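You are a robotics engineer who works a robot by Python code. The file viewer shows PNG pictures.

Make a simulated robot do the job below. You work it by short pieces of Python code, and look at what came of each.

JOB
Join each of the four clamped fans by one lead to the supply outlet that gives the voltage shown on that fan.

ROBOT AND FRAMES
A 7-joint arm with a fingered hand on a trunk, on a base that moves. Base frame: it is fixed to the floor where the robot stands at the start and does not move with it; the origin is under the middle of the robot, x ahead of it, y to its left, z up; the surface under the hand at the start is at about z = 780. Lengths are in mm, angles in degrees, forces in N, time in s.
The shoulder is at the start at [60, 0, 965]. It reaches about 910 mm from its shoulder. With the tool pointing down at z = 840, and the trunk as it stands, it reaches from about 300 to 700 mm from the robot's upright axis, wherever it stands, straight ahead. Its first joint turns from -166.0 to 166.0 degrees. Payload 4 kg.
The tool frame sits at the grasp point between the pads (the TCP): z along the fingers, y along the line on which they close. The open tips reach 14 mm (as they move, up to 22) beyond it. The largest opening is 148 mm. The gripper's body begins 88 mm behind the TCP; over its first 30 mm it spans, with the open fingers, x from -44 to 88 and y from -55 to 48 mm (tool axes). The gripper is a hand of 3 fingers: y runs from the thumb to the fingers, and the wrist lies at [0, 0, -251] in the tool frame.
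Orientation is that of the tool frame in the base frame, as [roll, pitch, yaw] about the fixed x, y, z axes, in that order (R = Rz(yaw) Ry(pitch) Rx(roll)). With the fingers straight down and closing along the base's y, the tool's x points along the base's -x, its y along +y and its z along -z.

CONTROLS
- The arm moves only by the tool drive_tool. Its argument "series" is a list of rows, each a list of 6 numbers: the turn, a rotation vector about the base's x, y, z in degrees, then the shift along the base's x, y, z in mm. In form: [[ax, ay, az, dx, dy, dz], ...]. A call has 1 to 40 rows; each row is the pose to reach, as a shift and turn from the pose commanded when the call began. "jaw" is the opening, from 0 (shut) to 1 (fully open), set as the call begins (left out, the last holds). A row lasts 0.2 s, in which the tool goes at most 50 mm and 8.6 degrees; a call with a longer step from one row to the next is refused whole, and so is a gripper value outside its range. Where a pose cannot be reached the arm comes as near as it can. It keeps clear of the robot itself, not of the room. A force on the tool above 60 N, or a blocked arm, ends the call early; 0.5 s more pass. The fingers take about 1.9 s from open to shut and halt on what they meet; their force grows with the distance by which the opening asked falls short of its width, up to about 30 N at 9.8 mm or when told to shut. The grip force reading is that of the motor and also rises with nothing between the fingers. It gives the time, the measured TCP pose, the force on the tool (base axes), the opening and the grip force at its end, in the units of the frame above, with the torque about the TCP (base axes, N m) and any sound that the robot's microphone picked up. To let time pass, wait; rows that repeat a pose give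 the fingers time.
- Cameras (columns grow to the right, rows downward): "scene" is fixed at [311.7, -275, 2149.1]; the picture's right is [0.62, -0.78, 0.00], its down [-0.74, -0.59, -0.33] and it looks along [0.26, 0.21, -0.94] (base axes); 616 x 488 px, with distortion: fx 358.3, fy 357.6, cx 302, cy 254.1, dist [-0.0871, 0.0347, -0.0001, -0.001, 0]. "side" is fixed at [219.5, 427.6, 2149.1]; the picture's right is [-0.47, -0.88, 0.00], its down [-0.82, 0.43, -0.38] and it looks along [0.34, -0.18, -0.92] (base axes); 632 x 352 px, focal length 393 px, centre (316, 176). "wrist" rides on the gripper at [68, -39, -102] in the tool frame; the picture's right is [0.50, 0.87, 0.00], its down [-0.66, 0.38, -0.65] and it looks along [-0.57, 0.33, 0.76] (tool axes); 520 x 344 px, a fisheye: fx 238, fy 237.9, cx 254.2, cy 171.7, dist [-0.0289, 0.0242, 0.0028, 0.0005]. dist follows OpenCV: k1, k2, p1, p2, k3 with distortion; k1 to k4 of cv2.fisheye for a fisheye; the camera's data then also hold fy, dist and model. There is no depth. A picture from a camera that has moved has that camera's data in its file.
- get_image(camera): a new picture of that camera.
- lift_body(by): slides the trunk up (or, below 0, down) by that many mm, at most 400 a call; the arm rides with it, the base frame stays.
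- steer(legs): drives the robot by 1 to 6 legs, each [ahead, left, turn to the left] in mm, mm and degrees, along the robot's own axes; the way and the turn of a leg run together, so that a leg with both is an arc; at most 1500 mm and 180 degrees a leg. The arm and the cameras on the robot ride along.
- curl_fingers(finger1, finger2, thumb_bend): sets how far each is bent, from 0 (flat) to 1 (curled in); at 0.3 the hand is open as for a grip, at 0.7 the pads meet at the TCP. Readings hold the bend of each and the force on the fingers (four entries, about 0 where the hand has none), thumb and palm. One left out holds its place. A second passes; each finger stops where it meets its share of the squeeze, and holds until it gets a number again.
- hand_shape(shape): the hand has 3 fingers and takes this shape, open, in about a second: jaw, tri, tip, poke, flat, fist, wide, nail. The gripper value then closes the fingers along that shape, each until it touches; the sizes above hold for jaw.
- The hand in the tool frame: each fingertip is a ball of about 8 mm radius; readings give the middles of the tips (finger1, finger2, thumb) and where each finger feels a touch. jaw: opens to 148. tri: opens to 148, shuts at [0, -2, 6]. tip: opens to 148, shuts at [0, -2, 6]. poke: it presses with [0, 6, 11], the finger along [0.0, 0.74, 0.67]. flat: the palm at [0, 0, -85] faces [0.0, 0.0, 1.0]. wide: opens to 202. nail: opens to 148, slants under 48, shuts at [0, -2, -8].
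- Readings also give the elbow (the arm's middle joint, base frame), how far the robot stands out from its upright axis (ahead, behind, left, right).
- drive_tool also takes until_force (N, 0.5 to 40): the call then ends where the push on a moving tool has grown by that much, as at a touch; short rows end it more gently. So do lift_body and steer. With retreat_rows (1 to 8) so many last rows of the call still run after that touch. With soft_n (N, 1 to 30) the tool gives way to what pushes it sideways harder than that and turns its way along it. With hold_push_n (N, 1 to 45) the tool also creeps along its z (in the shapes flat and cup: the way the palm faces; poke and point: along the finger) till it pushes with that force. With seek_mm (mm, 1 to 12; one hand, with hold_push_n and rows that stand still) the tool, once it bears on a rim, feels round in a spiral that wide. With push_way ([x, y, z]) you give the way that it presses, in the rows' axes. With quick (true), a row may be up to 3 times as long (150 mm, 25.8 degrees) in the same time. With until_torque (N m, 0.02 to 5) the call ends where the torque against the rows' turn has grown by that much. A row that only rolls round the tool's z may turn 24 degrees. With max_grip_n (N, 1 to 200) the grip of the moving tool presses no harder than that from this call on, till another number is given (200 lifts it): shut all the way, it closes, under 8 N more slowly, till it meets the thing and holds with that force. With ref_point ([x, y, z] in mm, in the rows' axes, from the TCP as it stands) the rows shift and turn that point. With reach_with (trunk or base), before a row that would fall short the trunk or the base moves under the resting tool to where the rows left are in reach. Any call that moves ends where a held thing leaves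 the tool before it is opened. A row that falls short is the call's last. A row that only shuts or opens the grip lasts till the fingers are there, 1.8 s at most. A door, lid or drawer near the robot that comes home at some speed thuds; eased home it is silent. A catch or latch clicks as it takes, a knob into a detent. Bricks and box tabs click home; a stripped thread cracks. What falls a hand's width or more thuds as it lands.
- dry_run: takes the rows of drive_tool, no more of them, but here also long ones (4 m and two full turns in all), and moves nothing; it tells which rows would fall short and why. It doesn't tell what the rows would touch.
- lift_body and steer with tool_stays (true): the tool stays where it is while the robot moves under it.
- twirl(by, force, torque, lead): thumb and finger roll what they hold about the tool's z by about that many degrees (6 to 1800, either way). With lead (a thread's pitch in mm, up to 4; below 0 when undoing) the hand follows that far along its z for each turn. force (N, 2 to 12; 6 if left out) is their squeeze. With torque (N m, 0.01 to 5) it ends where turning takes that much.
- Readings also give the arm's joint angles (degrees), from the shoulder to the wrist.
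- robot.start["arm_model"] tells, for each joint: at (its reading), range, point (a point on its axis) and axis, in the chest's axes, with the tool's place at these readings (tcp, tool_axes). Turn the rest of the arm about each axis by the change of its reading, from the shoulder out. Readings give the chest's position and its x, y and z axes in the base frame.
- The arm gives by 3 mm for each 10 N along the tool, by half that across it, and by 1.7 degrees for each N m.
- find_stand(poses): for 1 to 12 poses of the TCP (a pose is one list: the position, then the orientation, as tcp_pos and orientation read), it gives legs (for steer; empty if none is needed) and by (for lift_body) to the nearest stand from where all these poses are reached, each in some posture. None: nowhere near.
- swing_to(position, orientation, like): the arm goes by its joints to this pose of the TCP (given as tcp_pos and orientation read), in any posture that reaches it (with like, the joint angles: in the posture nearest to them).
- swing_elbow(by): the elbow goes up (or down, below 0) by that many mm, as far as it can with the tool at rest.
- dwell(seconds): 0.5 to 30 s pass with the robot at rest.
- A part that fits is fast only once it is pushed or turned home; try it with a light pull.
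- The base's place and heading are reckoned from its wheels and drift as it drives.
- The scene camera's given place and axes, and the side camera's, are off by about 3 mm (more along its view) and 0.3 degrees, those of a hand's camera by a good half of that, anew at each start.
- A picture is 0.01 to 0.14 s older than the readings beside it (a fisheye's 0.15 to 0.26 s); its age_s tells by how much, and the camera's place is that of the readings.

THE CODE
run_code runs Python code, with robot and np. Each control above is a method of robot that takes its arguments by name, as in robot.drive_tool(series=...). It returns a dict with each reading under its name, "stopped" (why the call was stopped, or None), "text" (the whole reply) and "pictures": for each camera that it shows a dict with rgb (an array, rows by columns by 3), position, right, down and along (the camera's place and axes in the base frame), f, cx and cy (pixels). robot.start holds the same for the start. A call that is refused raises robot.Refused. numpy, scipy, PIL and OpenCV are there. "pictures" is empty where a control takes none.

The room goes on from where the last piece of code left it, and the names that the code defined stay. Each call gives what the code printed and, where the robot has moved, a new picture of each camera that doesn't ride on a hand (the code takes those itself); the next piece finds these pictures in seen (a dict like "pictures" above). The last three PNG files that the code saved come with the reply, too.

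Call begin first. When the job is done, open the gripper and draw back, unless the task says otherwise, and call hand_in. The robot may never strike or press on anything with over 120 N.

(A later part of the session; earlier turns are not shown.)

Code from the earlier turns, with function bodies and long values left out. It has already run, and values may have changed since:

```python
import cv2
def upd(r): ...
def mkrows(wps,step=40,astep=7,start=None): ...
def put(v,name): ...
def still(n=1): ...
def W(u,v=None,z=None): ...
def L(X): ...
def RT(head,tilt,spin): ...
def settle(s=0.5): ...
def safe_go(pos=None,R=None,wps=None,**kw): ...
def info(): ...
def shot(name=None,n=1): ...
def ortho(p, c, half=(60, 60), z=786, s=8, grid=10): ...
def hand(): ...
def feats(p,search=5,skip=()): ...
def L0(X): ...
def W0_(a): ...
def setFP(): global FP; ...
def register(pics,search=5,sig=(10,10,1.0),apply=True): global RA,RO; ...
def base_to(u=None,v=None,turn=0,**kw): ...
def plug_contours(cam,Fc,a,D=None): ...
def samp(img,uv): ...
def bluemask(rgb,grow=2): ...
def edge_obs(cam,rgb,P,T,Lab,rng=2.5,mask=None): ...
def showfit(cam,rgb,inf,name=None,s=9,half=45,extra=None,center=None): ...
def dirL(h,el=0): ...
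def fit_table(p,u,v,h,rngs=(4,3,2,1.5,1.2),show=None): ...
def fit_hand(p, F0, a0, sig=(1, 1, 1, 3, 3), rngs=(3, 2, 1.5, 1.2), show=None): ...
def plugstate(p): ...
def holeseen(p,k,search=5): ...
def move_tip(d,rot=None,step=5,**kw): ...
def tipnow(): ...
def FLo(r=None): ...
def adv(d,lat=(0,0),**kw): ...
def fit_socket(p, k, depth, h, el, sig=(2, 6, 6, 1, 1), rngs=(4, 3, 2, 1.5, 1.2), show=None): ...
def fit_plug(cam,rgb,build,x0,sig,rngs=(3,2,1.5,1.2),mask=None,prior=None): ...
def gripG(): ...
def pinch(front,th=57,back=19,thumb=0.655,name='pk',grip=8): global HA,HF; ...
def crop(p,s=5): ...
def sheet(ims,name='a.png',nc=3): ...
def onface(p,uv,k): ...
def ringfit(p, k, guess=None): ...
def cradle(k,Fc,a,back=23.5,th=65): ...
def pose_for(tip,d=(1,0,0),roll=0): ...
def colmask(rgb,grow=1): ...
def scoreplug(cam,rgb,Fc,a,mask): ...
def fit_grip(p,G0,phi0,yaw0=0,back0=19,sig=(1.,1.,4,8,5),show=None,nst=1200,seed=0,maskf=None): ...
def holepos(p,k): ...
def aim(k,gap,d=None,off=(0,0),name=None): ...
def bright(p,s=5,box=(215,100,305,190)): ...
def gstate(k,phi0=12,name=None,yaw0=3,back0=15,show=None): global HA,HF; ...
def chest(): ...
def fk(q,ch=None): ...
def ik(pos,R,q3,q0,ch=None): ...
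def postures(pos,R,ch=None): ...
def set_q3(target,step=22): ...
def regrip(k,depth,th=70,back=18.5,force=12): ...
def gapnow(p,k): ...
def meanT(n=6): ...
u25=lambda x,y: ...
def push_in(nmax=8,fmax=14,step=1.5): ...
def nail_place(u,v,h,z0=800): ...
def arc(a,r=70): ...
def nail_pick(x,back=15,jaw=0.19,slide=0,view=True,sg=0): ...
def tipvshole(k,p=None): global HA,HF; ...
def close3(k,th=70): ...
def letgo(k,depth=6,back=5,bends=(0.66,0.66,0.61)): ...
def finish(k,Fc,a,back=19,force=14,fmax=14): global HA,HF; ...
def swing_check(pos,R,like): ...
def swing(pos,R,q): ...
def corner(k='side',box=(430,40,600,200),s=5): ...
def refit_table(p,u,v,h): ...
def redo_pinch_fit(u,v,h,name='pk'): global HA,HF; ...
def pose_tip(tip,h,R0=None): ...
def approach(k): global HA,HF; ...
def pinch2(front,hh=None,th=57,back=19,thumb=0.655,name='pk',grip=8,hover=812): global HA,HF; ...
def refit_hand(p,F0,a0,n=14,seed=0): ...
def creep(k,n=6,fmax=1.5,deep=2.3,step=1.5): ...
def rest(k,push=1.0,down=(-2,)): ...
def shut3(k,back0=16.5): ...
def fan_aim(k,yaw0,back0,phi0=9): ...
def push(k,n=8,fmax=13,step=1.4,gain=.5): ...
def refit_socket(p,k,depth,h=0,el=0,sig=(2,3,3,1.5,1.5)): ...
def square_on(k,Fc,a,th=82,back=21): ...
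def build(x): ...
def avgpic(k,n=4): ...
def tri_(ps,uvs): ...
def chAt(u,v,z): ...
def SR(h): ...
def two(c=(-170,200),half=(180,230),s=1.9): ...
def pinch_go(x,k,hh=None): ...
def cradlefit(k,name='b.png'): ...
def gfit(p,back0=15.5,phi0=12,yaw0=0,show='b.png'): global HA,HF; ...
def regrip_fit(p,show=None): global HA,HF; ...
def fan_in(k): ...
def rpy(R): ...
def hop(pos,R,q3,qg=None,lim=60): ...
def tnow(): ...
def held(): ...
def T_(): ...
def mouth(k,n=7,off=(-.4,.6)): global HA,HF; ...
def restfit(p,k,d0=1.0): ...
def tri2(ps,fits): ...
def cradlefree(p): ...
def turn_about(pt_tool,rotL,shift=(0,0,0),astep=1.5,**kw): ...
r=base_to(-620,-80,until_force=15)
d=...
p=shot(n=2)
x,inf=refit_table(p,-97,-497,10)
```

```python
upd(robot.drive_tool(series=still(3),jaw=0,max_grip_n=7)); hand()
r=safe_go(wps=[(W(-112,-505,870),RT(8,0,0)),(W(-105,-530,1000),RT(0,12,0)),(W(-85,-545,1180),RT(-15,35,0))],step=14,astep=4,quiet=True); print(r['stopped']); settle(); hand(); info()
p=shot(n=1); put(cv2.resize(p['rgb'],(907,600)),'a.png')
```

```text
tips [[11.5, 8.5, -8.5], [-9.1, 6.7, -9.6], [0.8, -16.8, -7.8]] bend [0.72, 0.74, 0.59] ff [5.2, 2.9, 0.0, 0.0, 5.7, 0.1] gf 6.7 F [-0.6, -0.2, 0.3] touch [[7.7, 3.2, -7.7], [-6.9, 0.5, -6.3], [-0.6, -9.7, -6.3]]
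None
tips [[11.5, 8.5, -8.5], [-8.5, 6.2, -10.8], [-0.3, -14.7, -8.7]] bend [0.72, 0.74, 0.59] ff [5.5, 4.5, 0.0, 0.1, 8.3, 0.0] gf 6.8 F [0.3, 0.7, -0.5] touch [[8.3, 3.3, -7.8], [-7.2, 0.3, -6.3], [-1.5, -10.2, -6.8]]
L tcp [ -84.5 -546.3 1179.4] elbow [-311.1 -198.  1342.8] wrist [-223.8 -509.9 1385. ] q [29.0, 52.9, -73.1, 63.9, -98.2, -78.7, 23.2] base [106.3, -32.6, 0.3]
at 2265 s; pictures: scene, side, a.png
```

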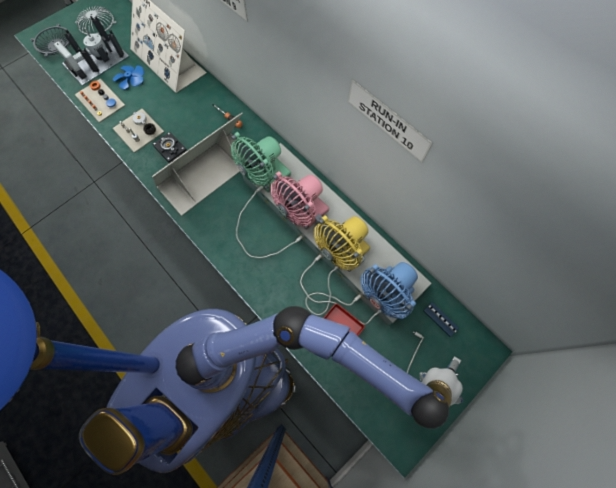

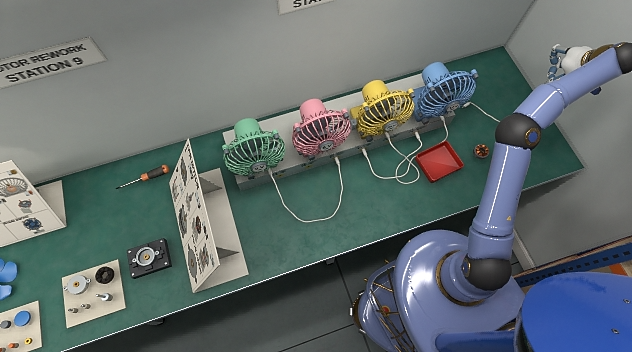

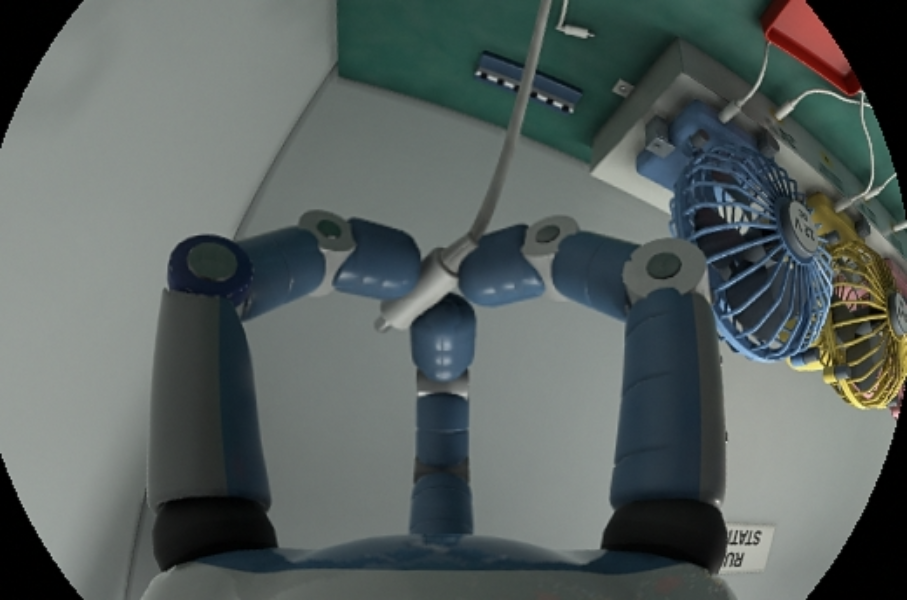

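```python
r=safe_go(wps=[(W(-70,-535,1290),RT(-20,48,0)),(W(-75,-525,1350),RT(-22,54,0))],step=6,astep=3,quiet=True); print(r['stopped']); settle(); hand(); info()
p1=shot(n=1)
r=safe_go(wps=[(W(-90,-515,1440),RT(-22,57,0))],step=6,astep=3,quiet=True); print(r['stopped']); upd(robot.dwell(seconds=1.5)); hand(); info()
p=shot(n=1); put(np.hstack([cv2.resize(q_['rgb'],(780,516)) for q_ in (p1,p)]),'a.png')
```

```text
None
tips [[12.8, 7.2, -9.1], [-8.5, 6.2, -10.8], [-0.3, -14.7, -8.7]] bend [0.72, 0.74, 0.59] ff [5.4, 4.3, 0.0, 0.0, 8.2, 0.0] gf 7.2 F [0.6, -0.3, -0.9] touch [[9.4, 2.8, -7.8], [-8.0, -0.3, -6.1], [-1.5, -9.3, -6.7]]
L tcp [ -75.6 -524.6 1351.4] elbow [-351.5 -150.5 1404.8] wrist [-263.  -448.6 1500. ] q [20.4, 39.0, -79.0, 66.1, -96.0, -71.2, 31.3] base [106.3, -32.6, 0.3]
None
tips [[12.8, 7.2, -9.1], [-9.4, 5.9, -8.8], [-0.3, -14.7, -8.7]] bend [0.72, 0.74, 0.59] ff [5.0, 4.5, 0.0, 0.1, 8.2, 0.1] gf 7.1 F [0.3, -1.1, 0.5] touch [[9.6, 2.6, -7.9], [-8.0, -0.4, -7.3], [-0.8, -10.3, -6.9]]
L tcp [ -89.4 -516.  1439.6] elbow [-373.8 -164.2 1421.9] wrist [-284.1 -435.6 1575.9] q [26.0, 35.5, -79.3, 53.1, -97.2, -76.4, 40.2] base [106.3, -32.6, 0.3]
at 2277 s; pictures: scene, side, a.png
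```

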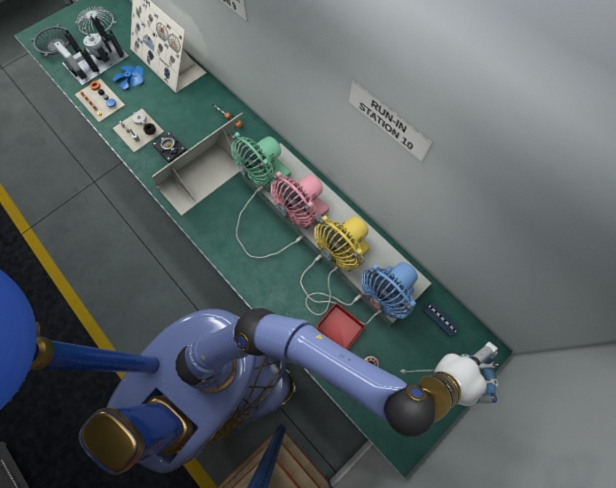

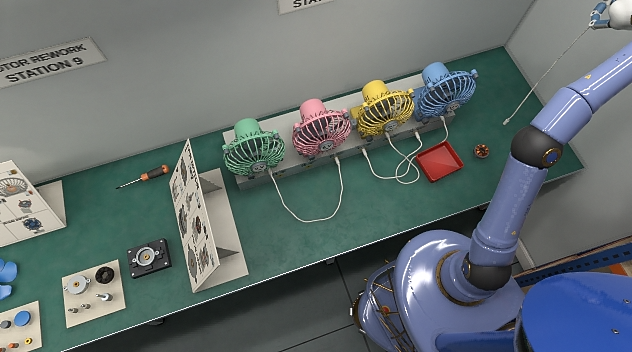

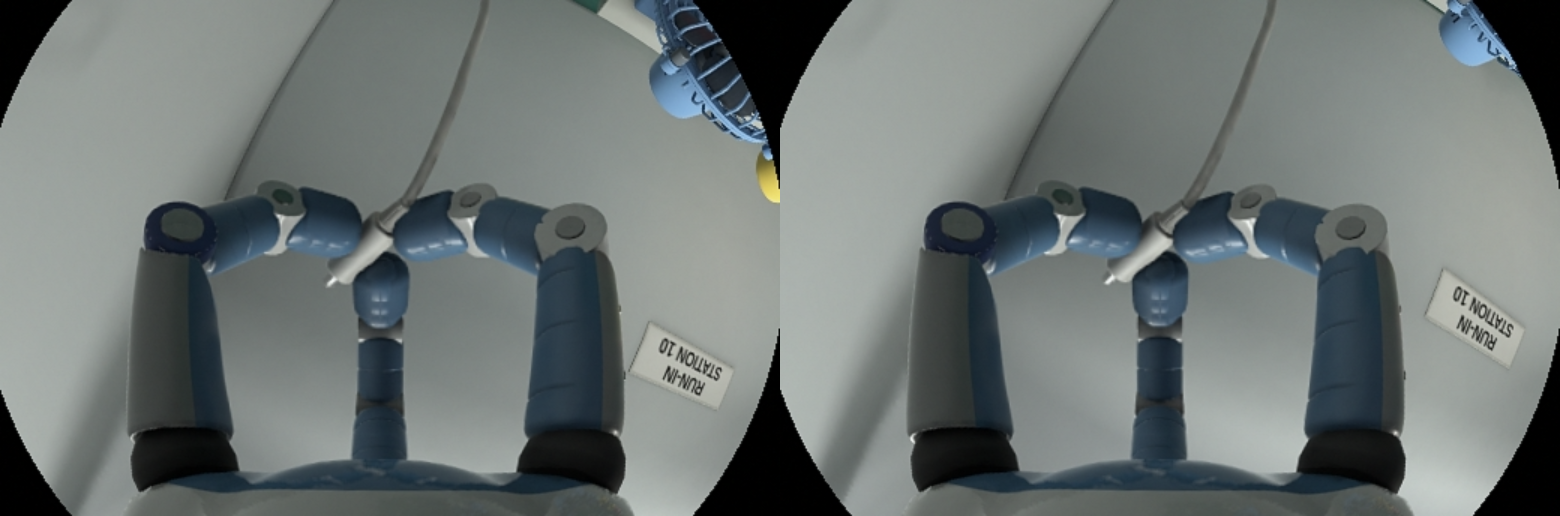

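```python
pa,pb=avgpic('scene',1),avgpic('side',1)
print(L(tri_([pa,pb],[(401.5,370.5),(503,125)])))
def zoom(p,c,h=40,s=6): 
    x,y=c; return cv2.resize(p['rgb'][y-h:y+h,x-h:x+h],None,fx=s,fy=s,interpolation=cv2.INTER_CUBIC)
put(np.hstack([zoom(pa,(410,370)),zoom(pb,(510,115))]),'a.png')
```

```text
[-114.1 -500.2  882.6]
at 2277 s; pictures: a.png
```

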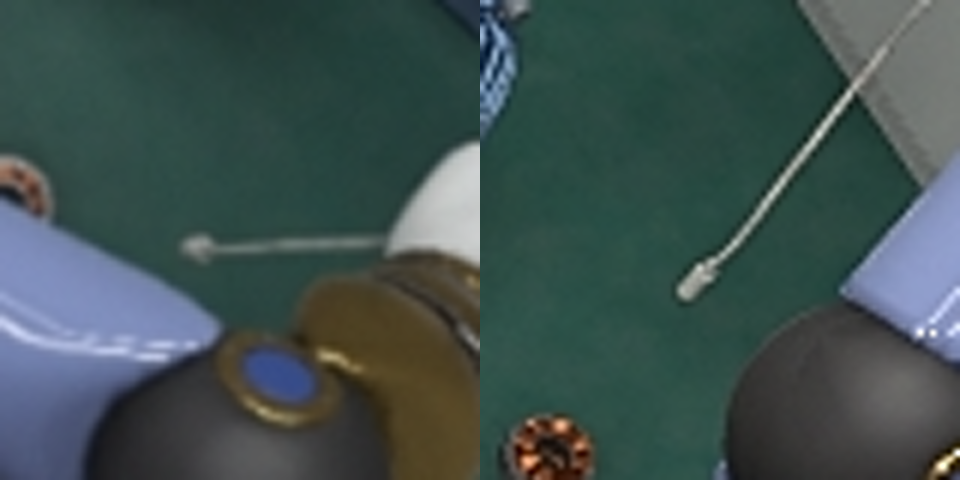

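```python
r=safe_go(wps=[(W(-170,-440,1450),RT(-20,57,0)),(W(-165,-150,1450),RT(-5,57,0))],step=11,astep=3,quiet=True); print(r['stopped']); info()
r=base_to(-690,240,until_force=15); info(); hand()
```

```text
None
L tcp [-166.1 -147.9 1451.4] elbow [-601.9   66.2 1457.1] wrist [-375.9 -130.6 1588.1] q [75.3, -30.7, 23.0, 100.9, -132.1, -62.3, 48.1] base [106.3, -32.6, 0.3]
t 2294.1 pos [520.7, 152.8, 1450.2] ori [-179.9, 56.9, 166.4] F [1.0, 0.6, -0.3] w 12.7 gf 6.5 stop: None
base L [-686.1  237.1    0. ] -0.2
L tcp [-236.4  165.8 1450.2] elbow [-667.2  380.6 1457. ] wrist [-445.9  184.5 1587.3] q [75.3, -30.7, 23.0, 100.9, -132.1, -62.3, 48.1] base [86.8, 290.8, -0.2]
tips [[11.1, 6.8, -9.4], [-8.6, 6.5, -11.0], [-0.3, -14.7, -8.7]] bend [0.72, 0.74, 0.59] ff [4.7, 4.4, 0.0, 0.0, 7.8, 0.1] gf 6.5 F [1.0, 0.6, -0.3] touch [[9.5, 1.7, -6.5], [-8.7, 0.4, -6.2], [-0.7, -10.0, -6.8]]
at 2294 s; pictures: scene, side
```

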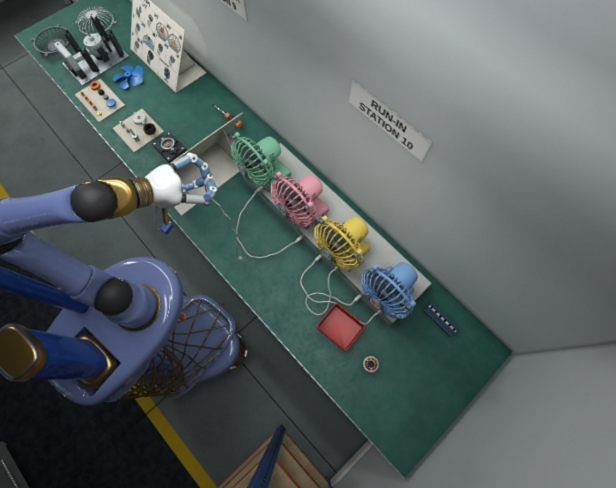

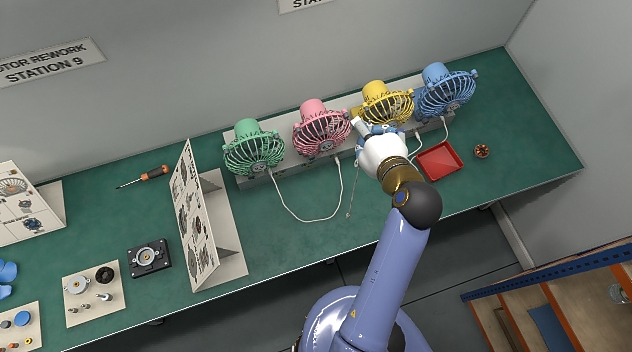

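```python
LAY=[((-120,465,1365),58),((-125,440,1335),58),((-140,380,1312),56),((-160,305,1290),54),((-185,235,1245),50),((-235,205,1175),44),((-280,165,1065),32),((-260,120,955),18),((-215,105,870),6),((-175,130,830),0)]
wps=[(W(-150,465,1450),RT(0,57,0))]+[(W(*P),RT(0,th,0)) for P,th in LAY]+[(W(-126,221,800),RT(0,0,0))]
print(robot.dry_run(series=mkrows(wps,60,10))['text'])
r=safe_go(wps=wps[:1],step=9,astep=3,quiet=True); upd(robot.dwell(seconds=3)); info(); hand()
```

```text
every row is in reach
fingertips at the last pose, as now bent (base frame): [[629.0, 199.0, 810.0], [648.0, 195.0, 811.0], [636.0, 175.0, 809.0]]
L tcp [-150.6  464.6 1450.5] elbow [-626.4  473.4 1403.6] wrist [-360.9  466.  1587.6] q [89.6, -45.1, 58.0, 79.0, -129.7, -63.6, 83.6] base [86.8, 290.7, -0.2]
tips [[11.9, 6.8, -9.0], [-8.6, 6.5, -11.0], [-0.3, -14.7, -8.7]] bend [0.72, 0.74, 0.59] ff [3.5, 5.1, 0.0, 0.0, 8.0, 0.0] gf 6.9 F [-0.5, 0.3, 0.3] touch [[8.4, 2.6, -6.8], [-7.6, -0.2, -5.7], [-1.0, -9.7, -6.8]]
at 2305 s; pictures: scene, side
```

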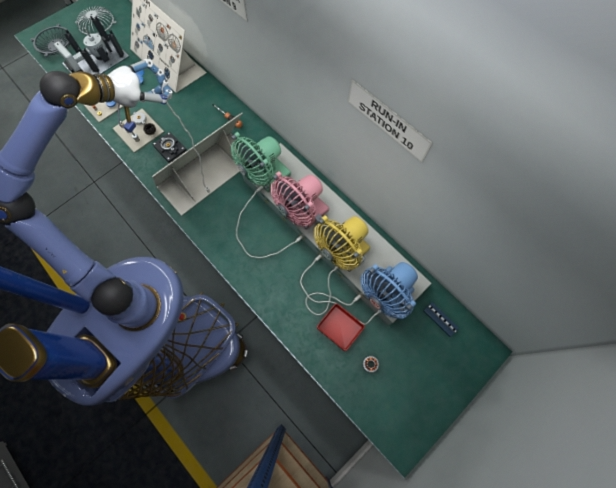

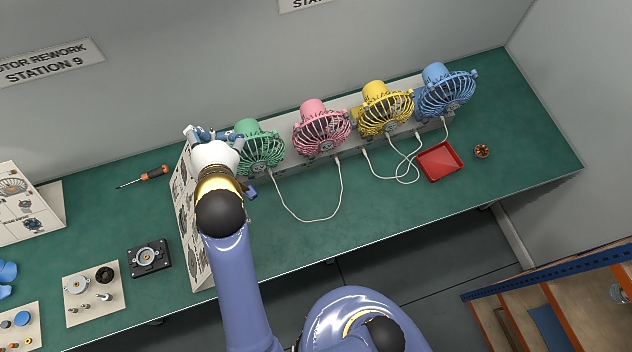

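```python
r=safe_go(wps=wps[1:2],step=7,astep=3,quiet=True); upd(robot.dwell(seconds=1))
r=safe_go(wps=wps[2:4],step=6,astep=3,quiet=True); print(r['stopped']); settle(); info(); hand()
put(two((-170,330),(170,220),2.0),'a.png')
```

```text
None
L tcp [-138.8  378.3 1311.4] elbow [-658.5  456.  1413.4] wrist [-347.3  377.  1451. ] q [79.8, -41.8, 60.4, 112.2, -120.3, -39.0, 60.4] base [86.8, 290.7, -0.2]
tips [[10.9, 7.3, -9.0], [-8.6, 6.5, -11.0], [0.3, -15.8, -8.3]] bend [0.73, 0.74, 0.59] ff [3.9, 4.6, 0.1, 0.0, 7.4, 0.0] gf 7.1 F [0.0, 0.6, -0.1] touch [[9.0, 1.3, -5.4], [-7.3, 0.0, -5.0], [-0.9, -11.6, -6.8]]
at 2315 s; pictures: scene, side, a.png
```

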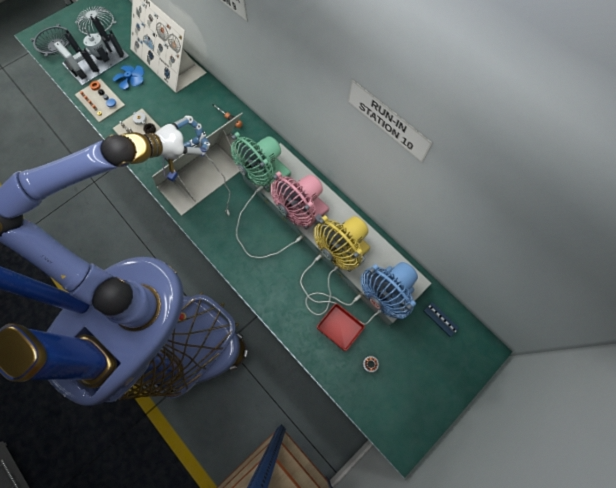

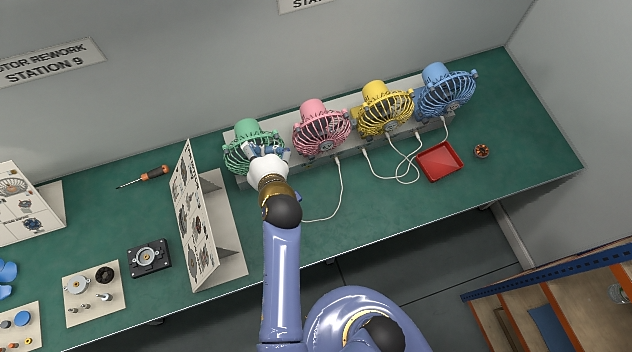

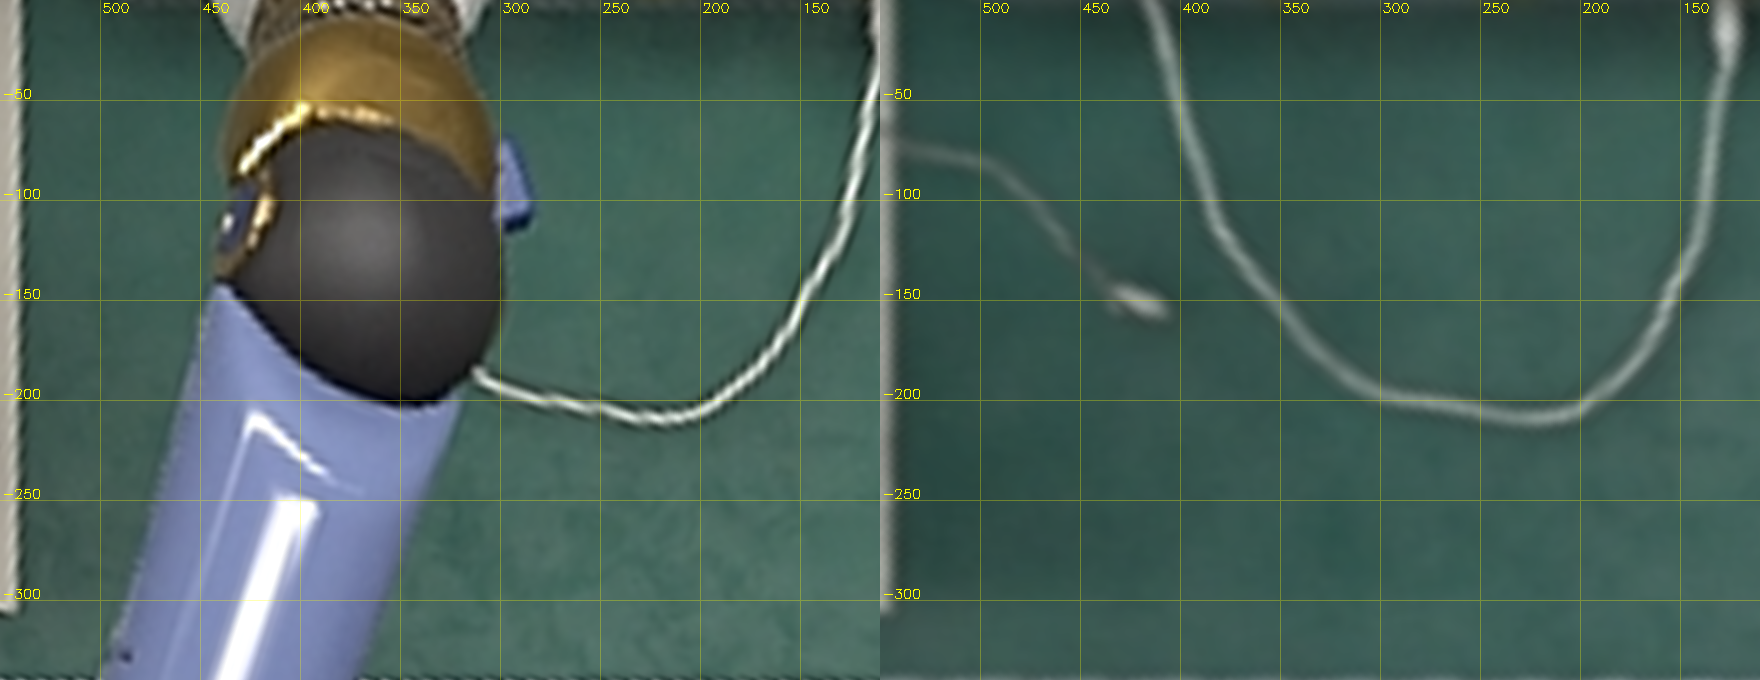

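```python
r=safe_go(wps=wps[4:6],step=7,astep=3,quiet=True); print(r['stopped']); settle(); info(); hand()
put(two((-170,330),(170,220),2.0),'a.png')
```

```text
None
L tcp [-187.4  235.7 1244.4] elbow [-662.7  389.2 1457.7] wrist [-379.4  236.9 1406.1] q [72.6, -29.7, 43.8, 128.3, -119.2, -36.2, 35.3] base [86.8, 290.7, -0.2]
tips [[10.9, 7.3, -9.0], [-8.6, 6.5, -11.0], [0.3, -15.8, -8.3]] bend [0.73, 0.74, 0.59] ff [4.2, 5.1, 0.0, 0.1, 8.2, 0.0] gf 7.0 F [-0.3, 0.4, -0.2] touch [[9.5, 0.9, -6.1], [-8.5, 0.3, -4.6], [-0.9, -9.7, -7.2]]
at 2321 s; pictures: scene, side, a.png
```

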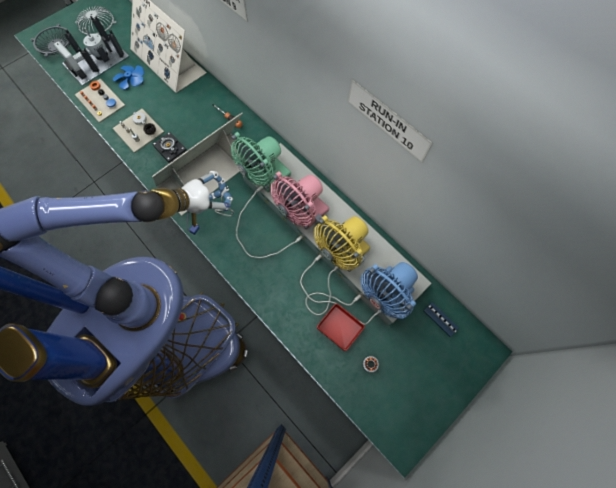

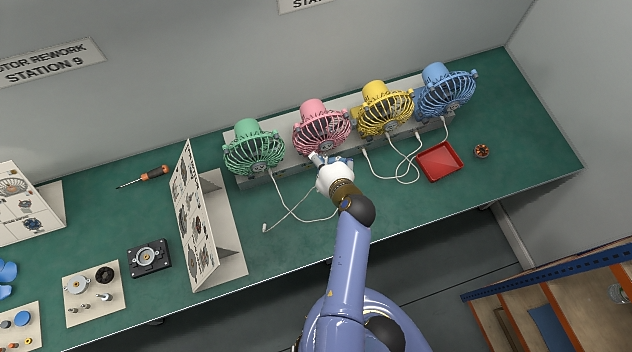

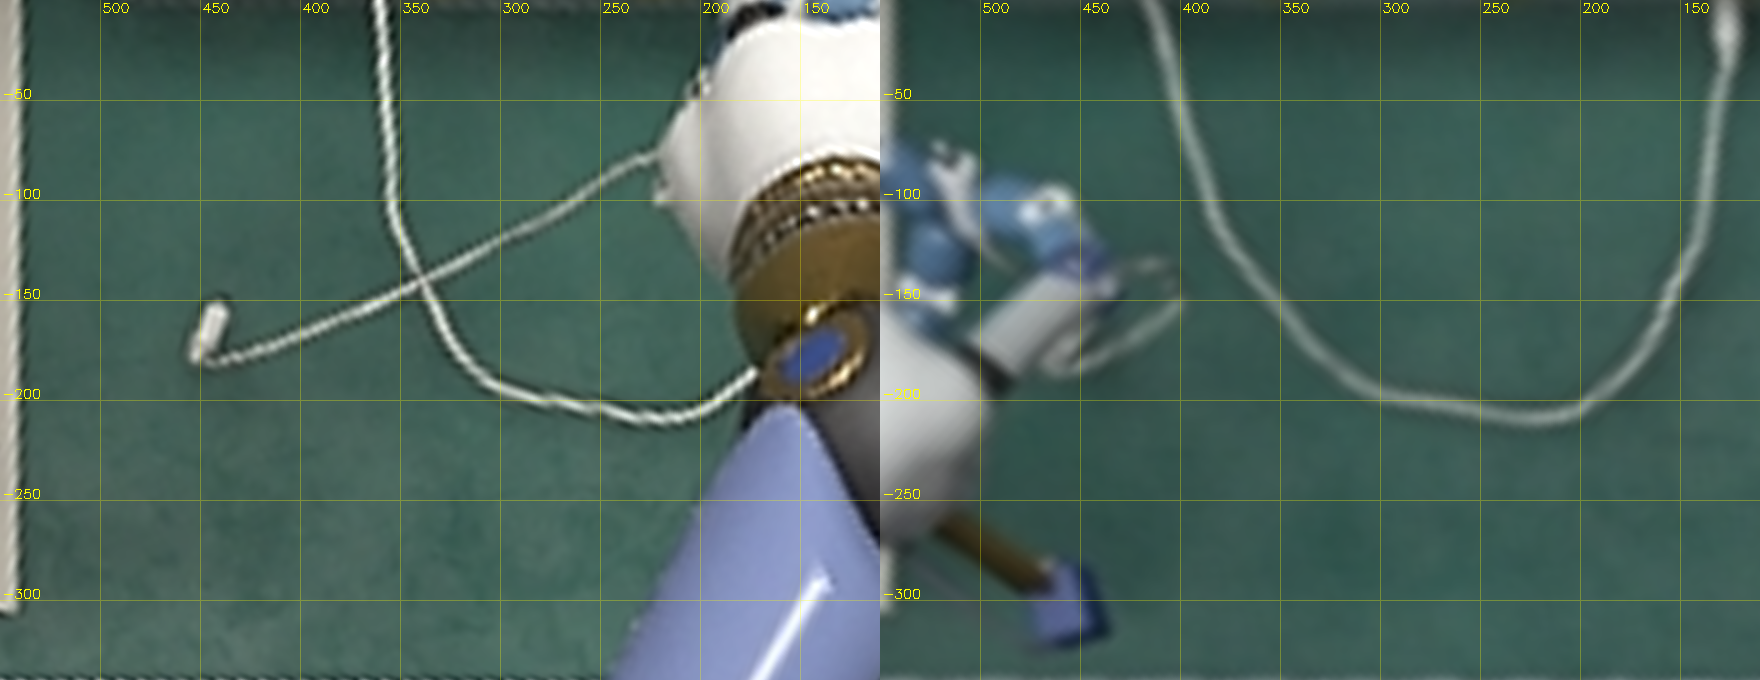

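```python
r=safe_go(wps=wps[6:9],step=10,astep=3,quiet=True); print(r['stopped']); settle(); info(); hand()
put(two((-170,270),(170,220),2.0),'a.png')
```

```text
None
L tcp [-260.4  118.8  955.5] elbow [-514.3  172.3 1462. ] wrist [-338.4  119.6 1194.1] q [45.2, 17.0, 14.2, 135.9, -165.0, -11.3, 52.1] base [86.8, 290.7, -0.2]
tips [[10.9, 7.3, -9.0], [-8.6, 6.5, -11.0], [-0.1, -15.2, -8.4]] bend [0.73, 0.74, 0.59] ff [3.8, 5.3, 0.0, 0.1, 8.0, 0.0] gf 6.8 F [0.0, -0.1, -0.3] touch [[9.5, 0.6, -6.4], [-8.0, 0.2, -4.7], [-1.3, -10.4, -6.4]]
at 2329 s; pictures: scene, side, a.png
```

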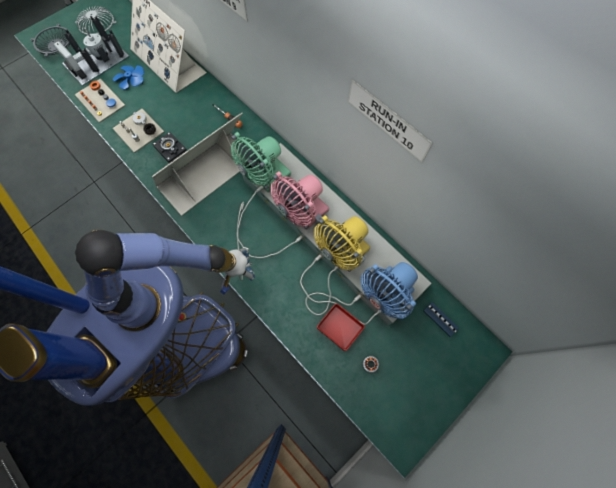

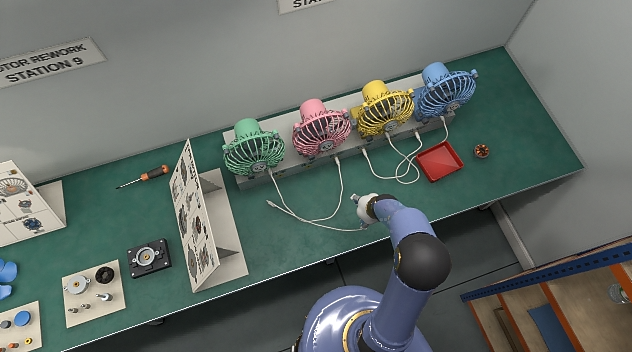

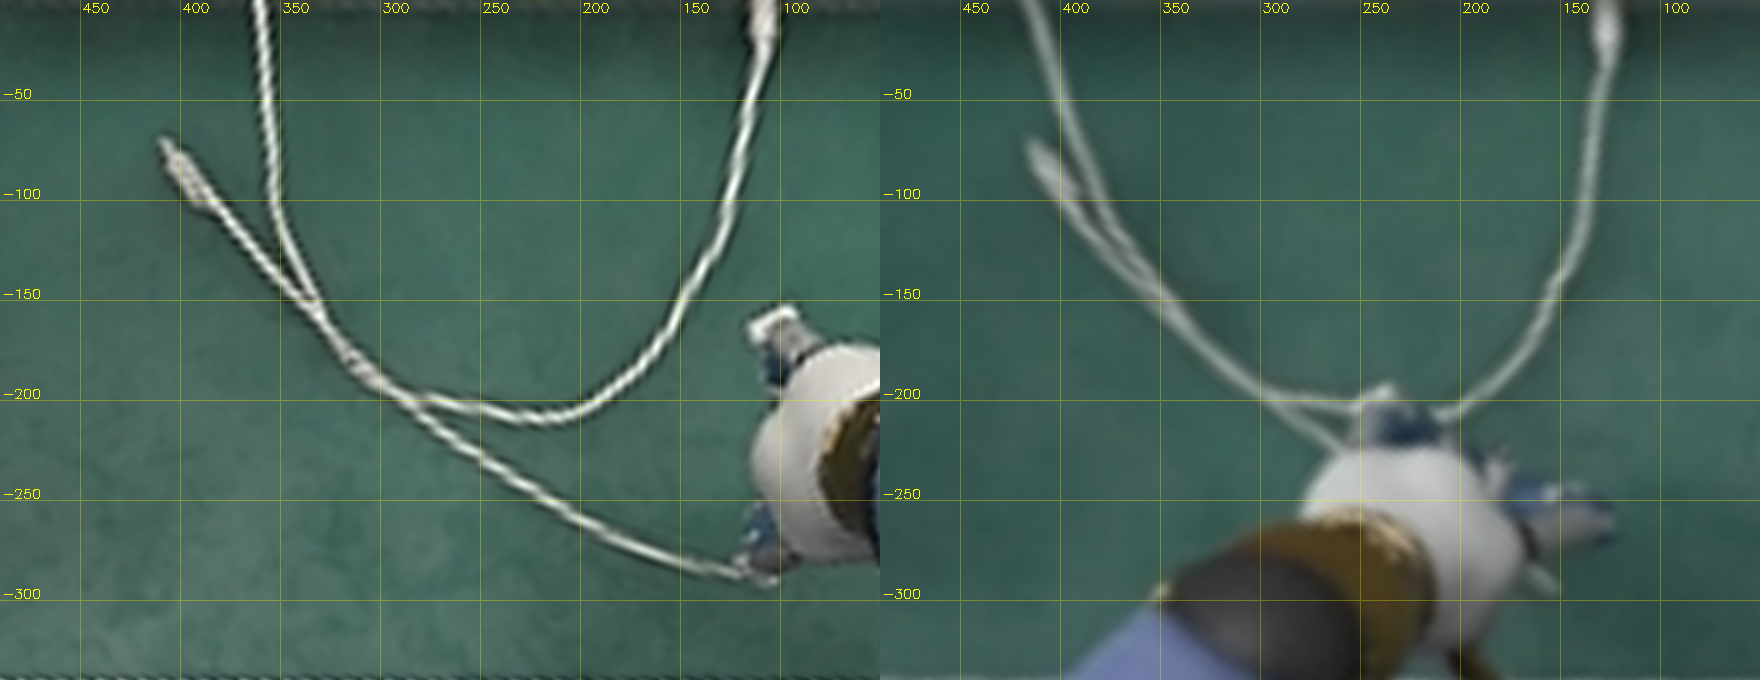

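```python
w2=[(W(-225,105,880),RT(0,6,0)),(W(-185,135,835),RT(0,0,0)),(W(-150,200,815),RT(0,0,0)),(W(-128,221,812),RT(0,0,0))]
r=safe_go(wps=w2,step=9,astep=3,quiet=True); print(r['stopped']); settle(); info(); hand()
p=shot(n=2); put(np.hstack([ortho(p,(-140,220),(70,70),z=L(p['tcp'])[2],s=4),cv2.resize(p['rgb'],(846,560))]),'b.png')
put(two((-170,270),(170,220),2.0),'a.png')
```

```text
None
L tcp [-127.6  221.1  811.8] elbow [-328.6  312.1 1299.7] wrist [-127.2  219.8 1062.8] q [-7.9, 58.2, -26.8, 93.4, -141.2, -38.2, 58.8] base [86.8, 290.7, -0.2]
tips [[10.9, 7.3, -9.0], [-8.6, 6.5, -11.0], [-0.1, -15.2, -8.4]] bend [0.73, 0.74, 0.59] ff [3.4, 5.2, 0.0, 0.1, 7.5, 0.0] gf 6.9 F [-0.3, 0.6, -0.7] touch [[10.1, 1.2, -5.6], [-7.4, -0.4, -5.5], [-0.7, -9.0, -6.9]]
at 2336 s; pictures: scene, side, b.png, a.png
```

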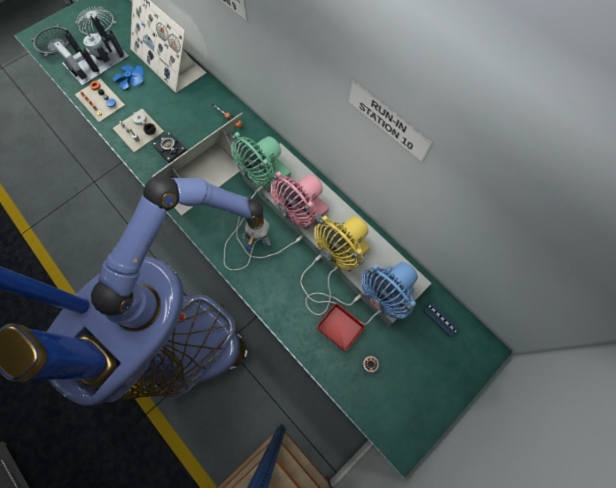

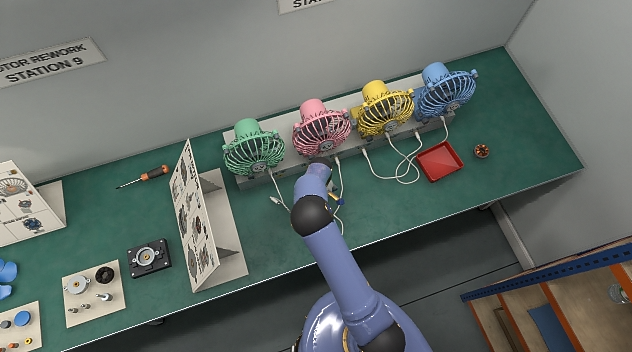

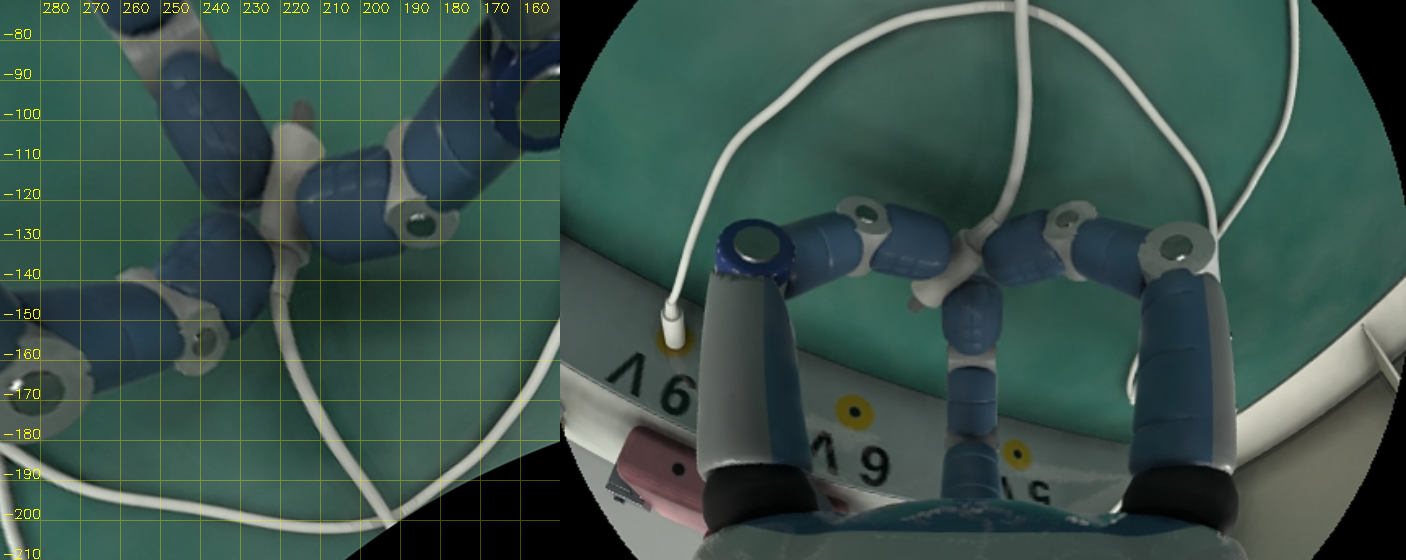

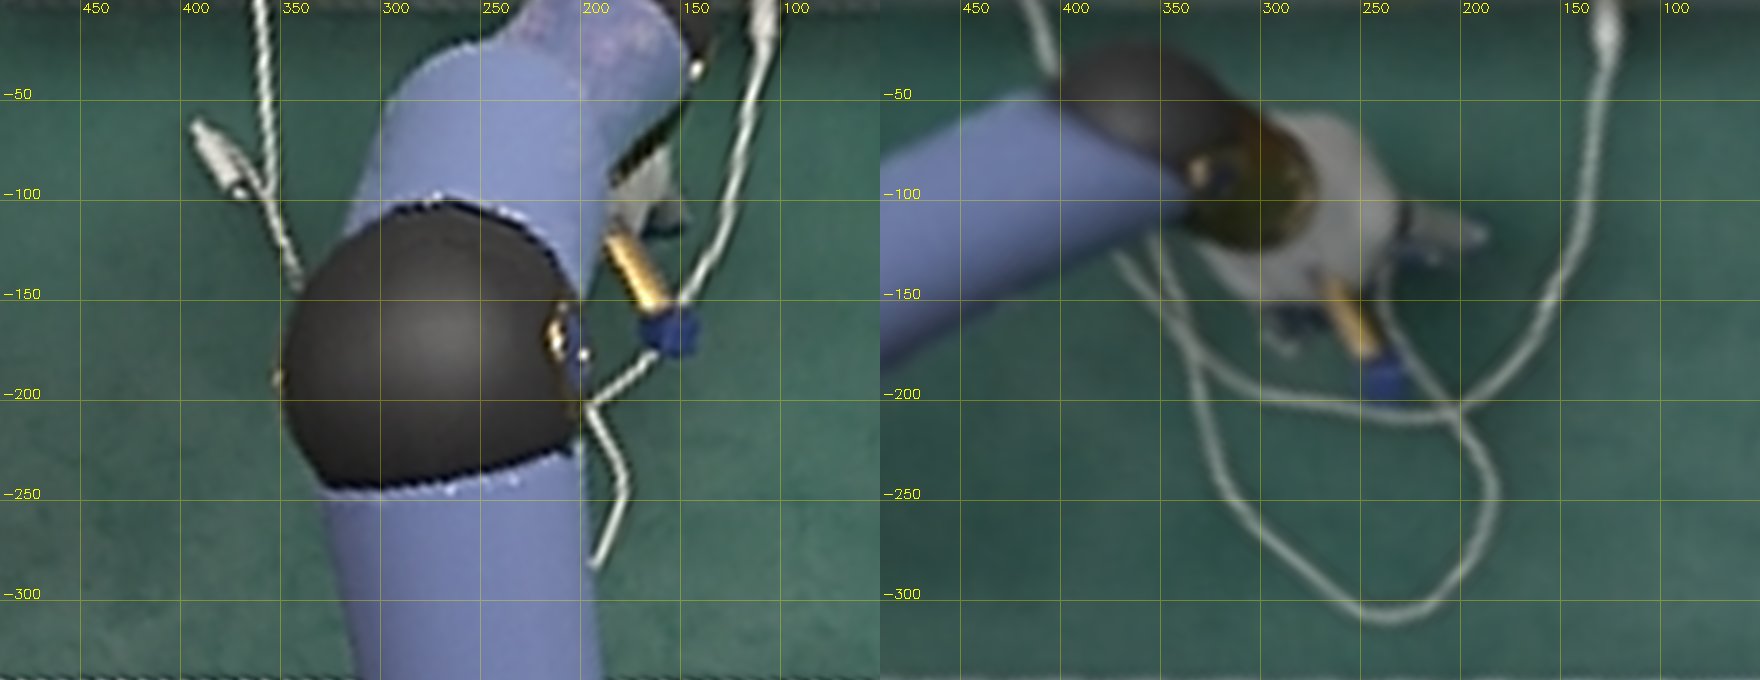

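```python
register([p],search=14,sig=(15,15,.5),apply=False); register([p],search=14,sig=(15,15,.5)); register([p],search=5,sig=(10,10,.5)); info()
nail_place(-113,219,8)
p=shot(n=2); put(np.hstack([ortho(p,(-120,220),(70,70),z=786,s=4),cv2.resize(p['rgb'],(846,560))]),'a.png')
```

```text
reg ['o5', 'o6', 'jP'] [1.64, -1.2, 0.3] res med/max 0.04 0.29
reg ['o5', 'o6', 'jP'] [1.64, -1.2, 0.3] res med/max 0.04 0.29
reg ['o5', 'o6', 'jP'] [0.13, -0.05, 0.11] res med/max 0.04 0.23
L tcp [-129.1  223.3  811.8] elbow [-329.4  315.7 1299.7] wrist [-128.7  222.  1062.8] q [-7.9, 58.2, -26.8, 93.4, -141.2, -38.2, 58.8] base [86.8, 290.7, -0.2]
True [-111.3  223.   780.7]
at 2346 s; pictures: scene, side, a.png
```

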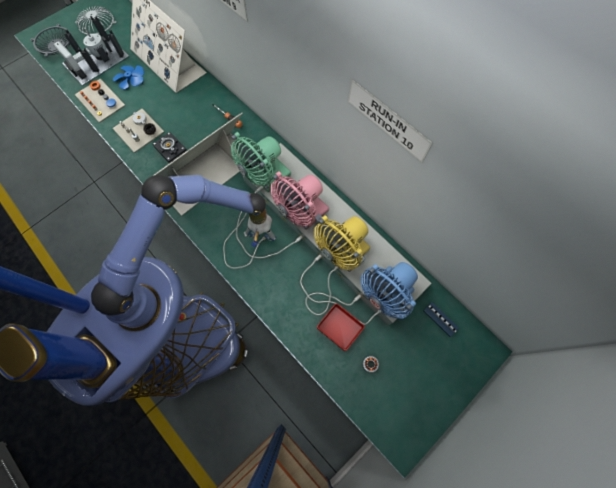

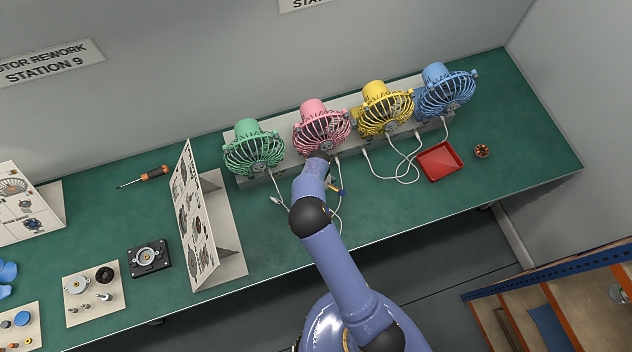

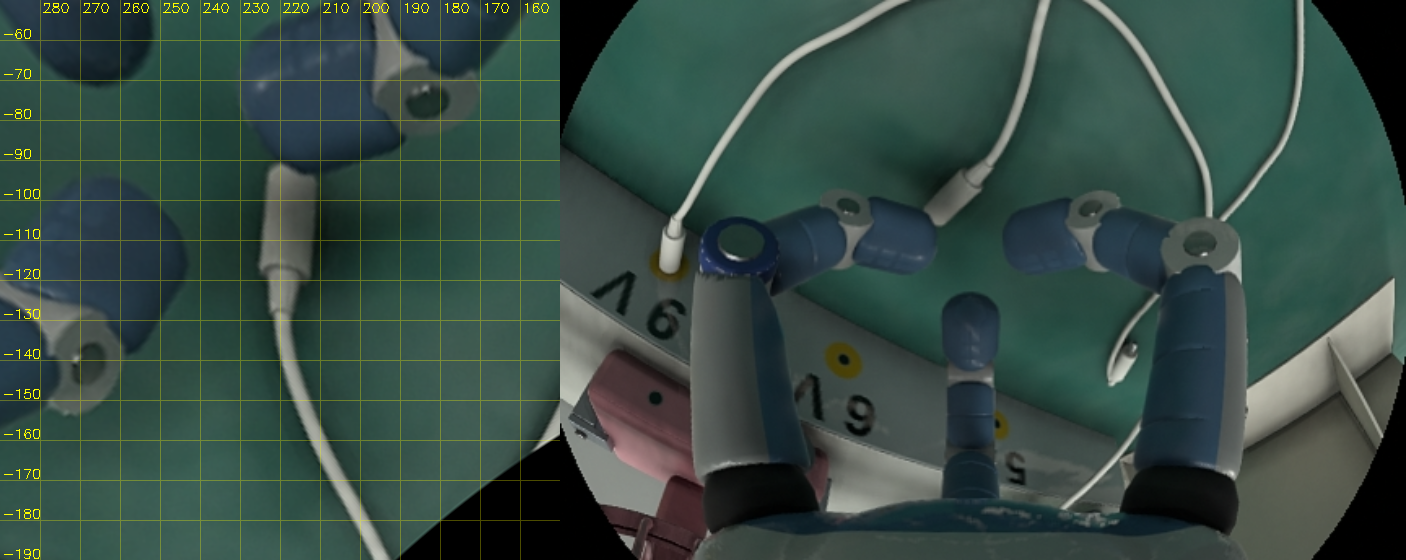

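```python
XB,inf=refit_table(p,-92,218,-2)
safe_go(wps=[(W(-150,222,900),RT(0,0,0)),(W(-170,222,1000),RT(0,15,-40)),(W(-140,200,1080),RT(0,45,-90))],step=25,astep=6,quiet=True); info()
base_to(-800,200,until_force=15); info()
upd(robot.hand_shape(shape='jaw')); upd(robot.curl_fingers(finger1=0.625,finger2=0.625,thumb_bend=0.655))
r=upd(robot.lift_body(by=-140)); info(); print(r['chest position'])
```

```text
refit [-93.6 216.7  -4.9] 49 0.22
L tcp [-139.8  201.5 1082.2] elbow [-560.6  189.9 1477.3] wrist [-316.3  202.7 1260.6] q [70.8, 11.3, 57.8, 132.7, -136.0, 4.5, -54.2] base [86.8, 290.7, -0.2]
t 2353.8 pos [506.8, 145.2, 1083.9] ori [-135.4, 0.3, -98.6] F [0.3, 1.1, 0.5] w 25.7 gf 0.1 stop: None
base L [-797.8  200.4    0. ] -0.2
L tcp [-251.   159.3 1083.9] elbow [-668.8  146.4 1477.8] wrist [-427.2  159.5 1262.6] q [70.9, 11.5, 57.9, 132.5, -136.2, 4.4, -54.1] base [-28.5, 264.2, -0.2]
L tcp [-250.4  158.8  941.9] elbow [-670.4  143.5 1338.9] wrist [-426.7  159.  1120.6] q [70.8, 11.9, 57.9, 132.5, -135.8, 4.9, -54.8] base [-28.4, 264.2, -0.2]
[-28.0, 264.2, 1012.3]
at 2358 s; pictures: scene, side
```

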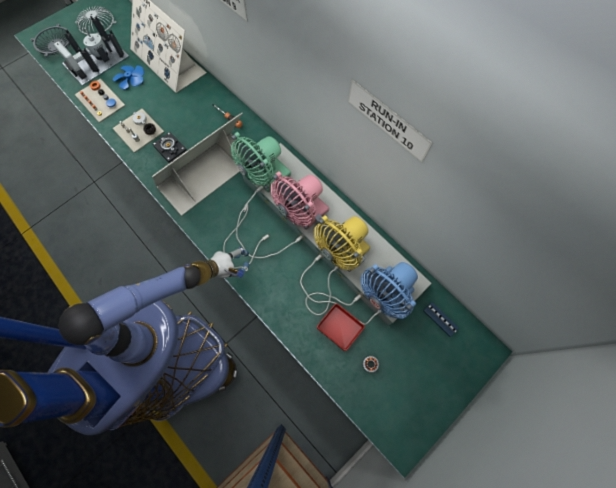

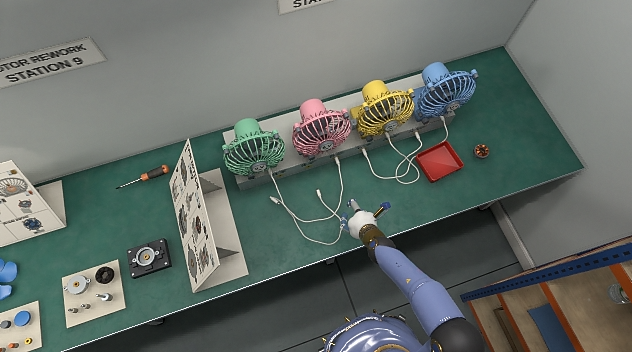

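```python
r=upd(robot.lift_body(by=-15))
hop(W(-225,180,985),RT(0,54,-90),30,[45,6,30,132,-100,-15,-85]) 
hop(W(-225,180,985),RT(0,54,-90),-20,[-5,5,-20,132,-95,-15,-90])
hop(W(-225,180,985),RT(0,54,-90),-60,[-45,8,-60,132,-90,-20,-90])
hop(W(-200,190,960),RT(0,54,-90),-78,[-44,30,-75,125,-72,-34,-99])
```

```text
hop [  43.    3.   30.  131.  -21.   -8. -163.] err 0.0 dev 28
L tcp [-224.4  179.9  985.4] elbow [-684.9  202.3 1330.8] wrist [-427.7  179.7 1132.6] q [32.0, 2.8, 19.1, 131.2, -24.1, -8.6, -159.6] base [-28.4, 264.2, -0.2]
hop [  -6.    3.  -20.  131.  -34.   -9. -149.] err 0.0 dev 1
L tcp [-224.5  180.2  985.2] elbow [-684.7  206.  1329.4] wrist [-427.8  180.  1132.4] q [0.3, 2.8, -13.3, 131.3, -31.9, -9.4, -151.0] base [-28.4, 264.2, -0.2]
hop [ -45.    5.  -60.  131.  -47.  -12. -134.] err 0.0 dev 4
L tcp [-224.5  180.   985.4] elbow [-679.9  224.2 1329.1] wrist [-427.5  180.3 1132.9] q [-41.8, 4.9, -57.0, 131.3, -45.2, -11.5, -136.0] base [-28.4, 264.2, -0.2]
hop [ -55.   29.  -78.  129.  -60.  -31. -107.] err 0.0 dev 10
L tcp [-199.9  189.7  959.5] elbow [-627.   334.8 1289.9] wrist [-402.7  189.2 1107.4] q [-54.0, 27.4, -76.5, 128.4, -60.2, -29.5, -107.6] base [-28.4, 264.2, -0.2]
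at 2366 s; pictures: scene, side
```

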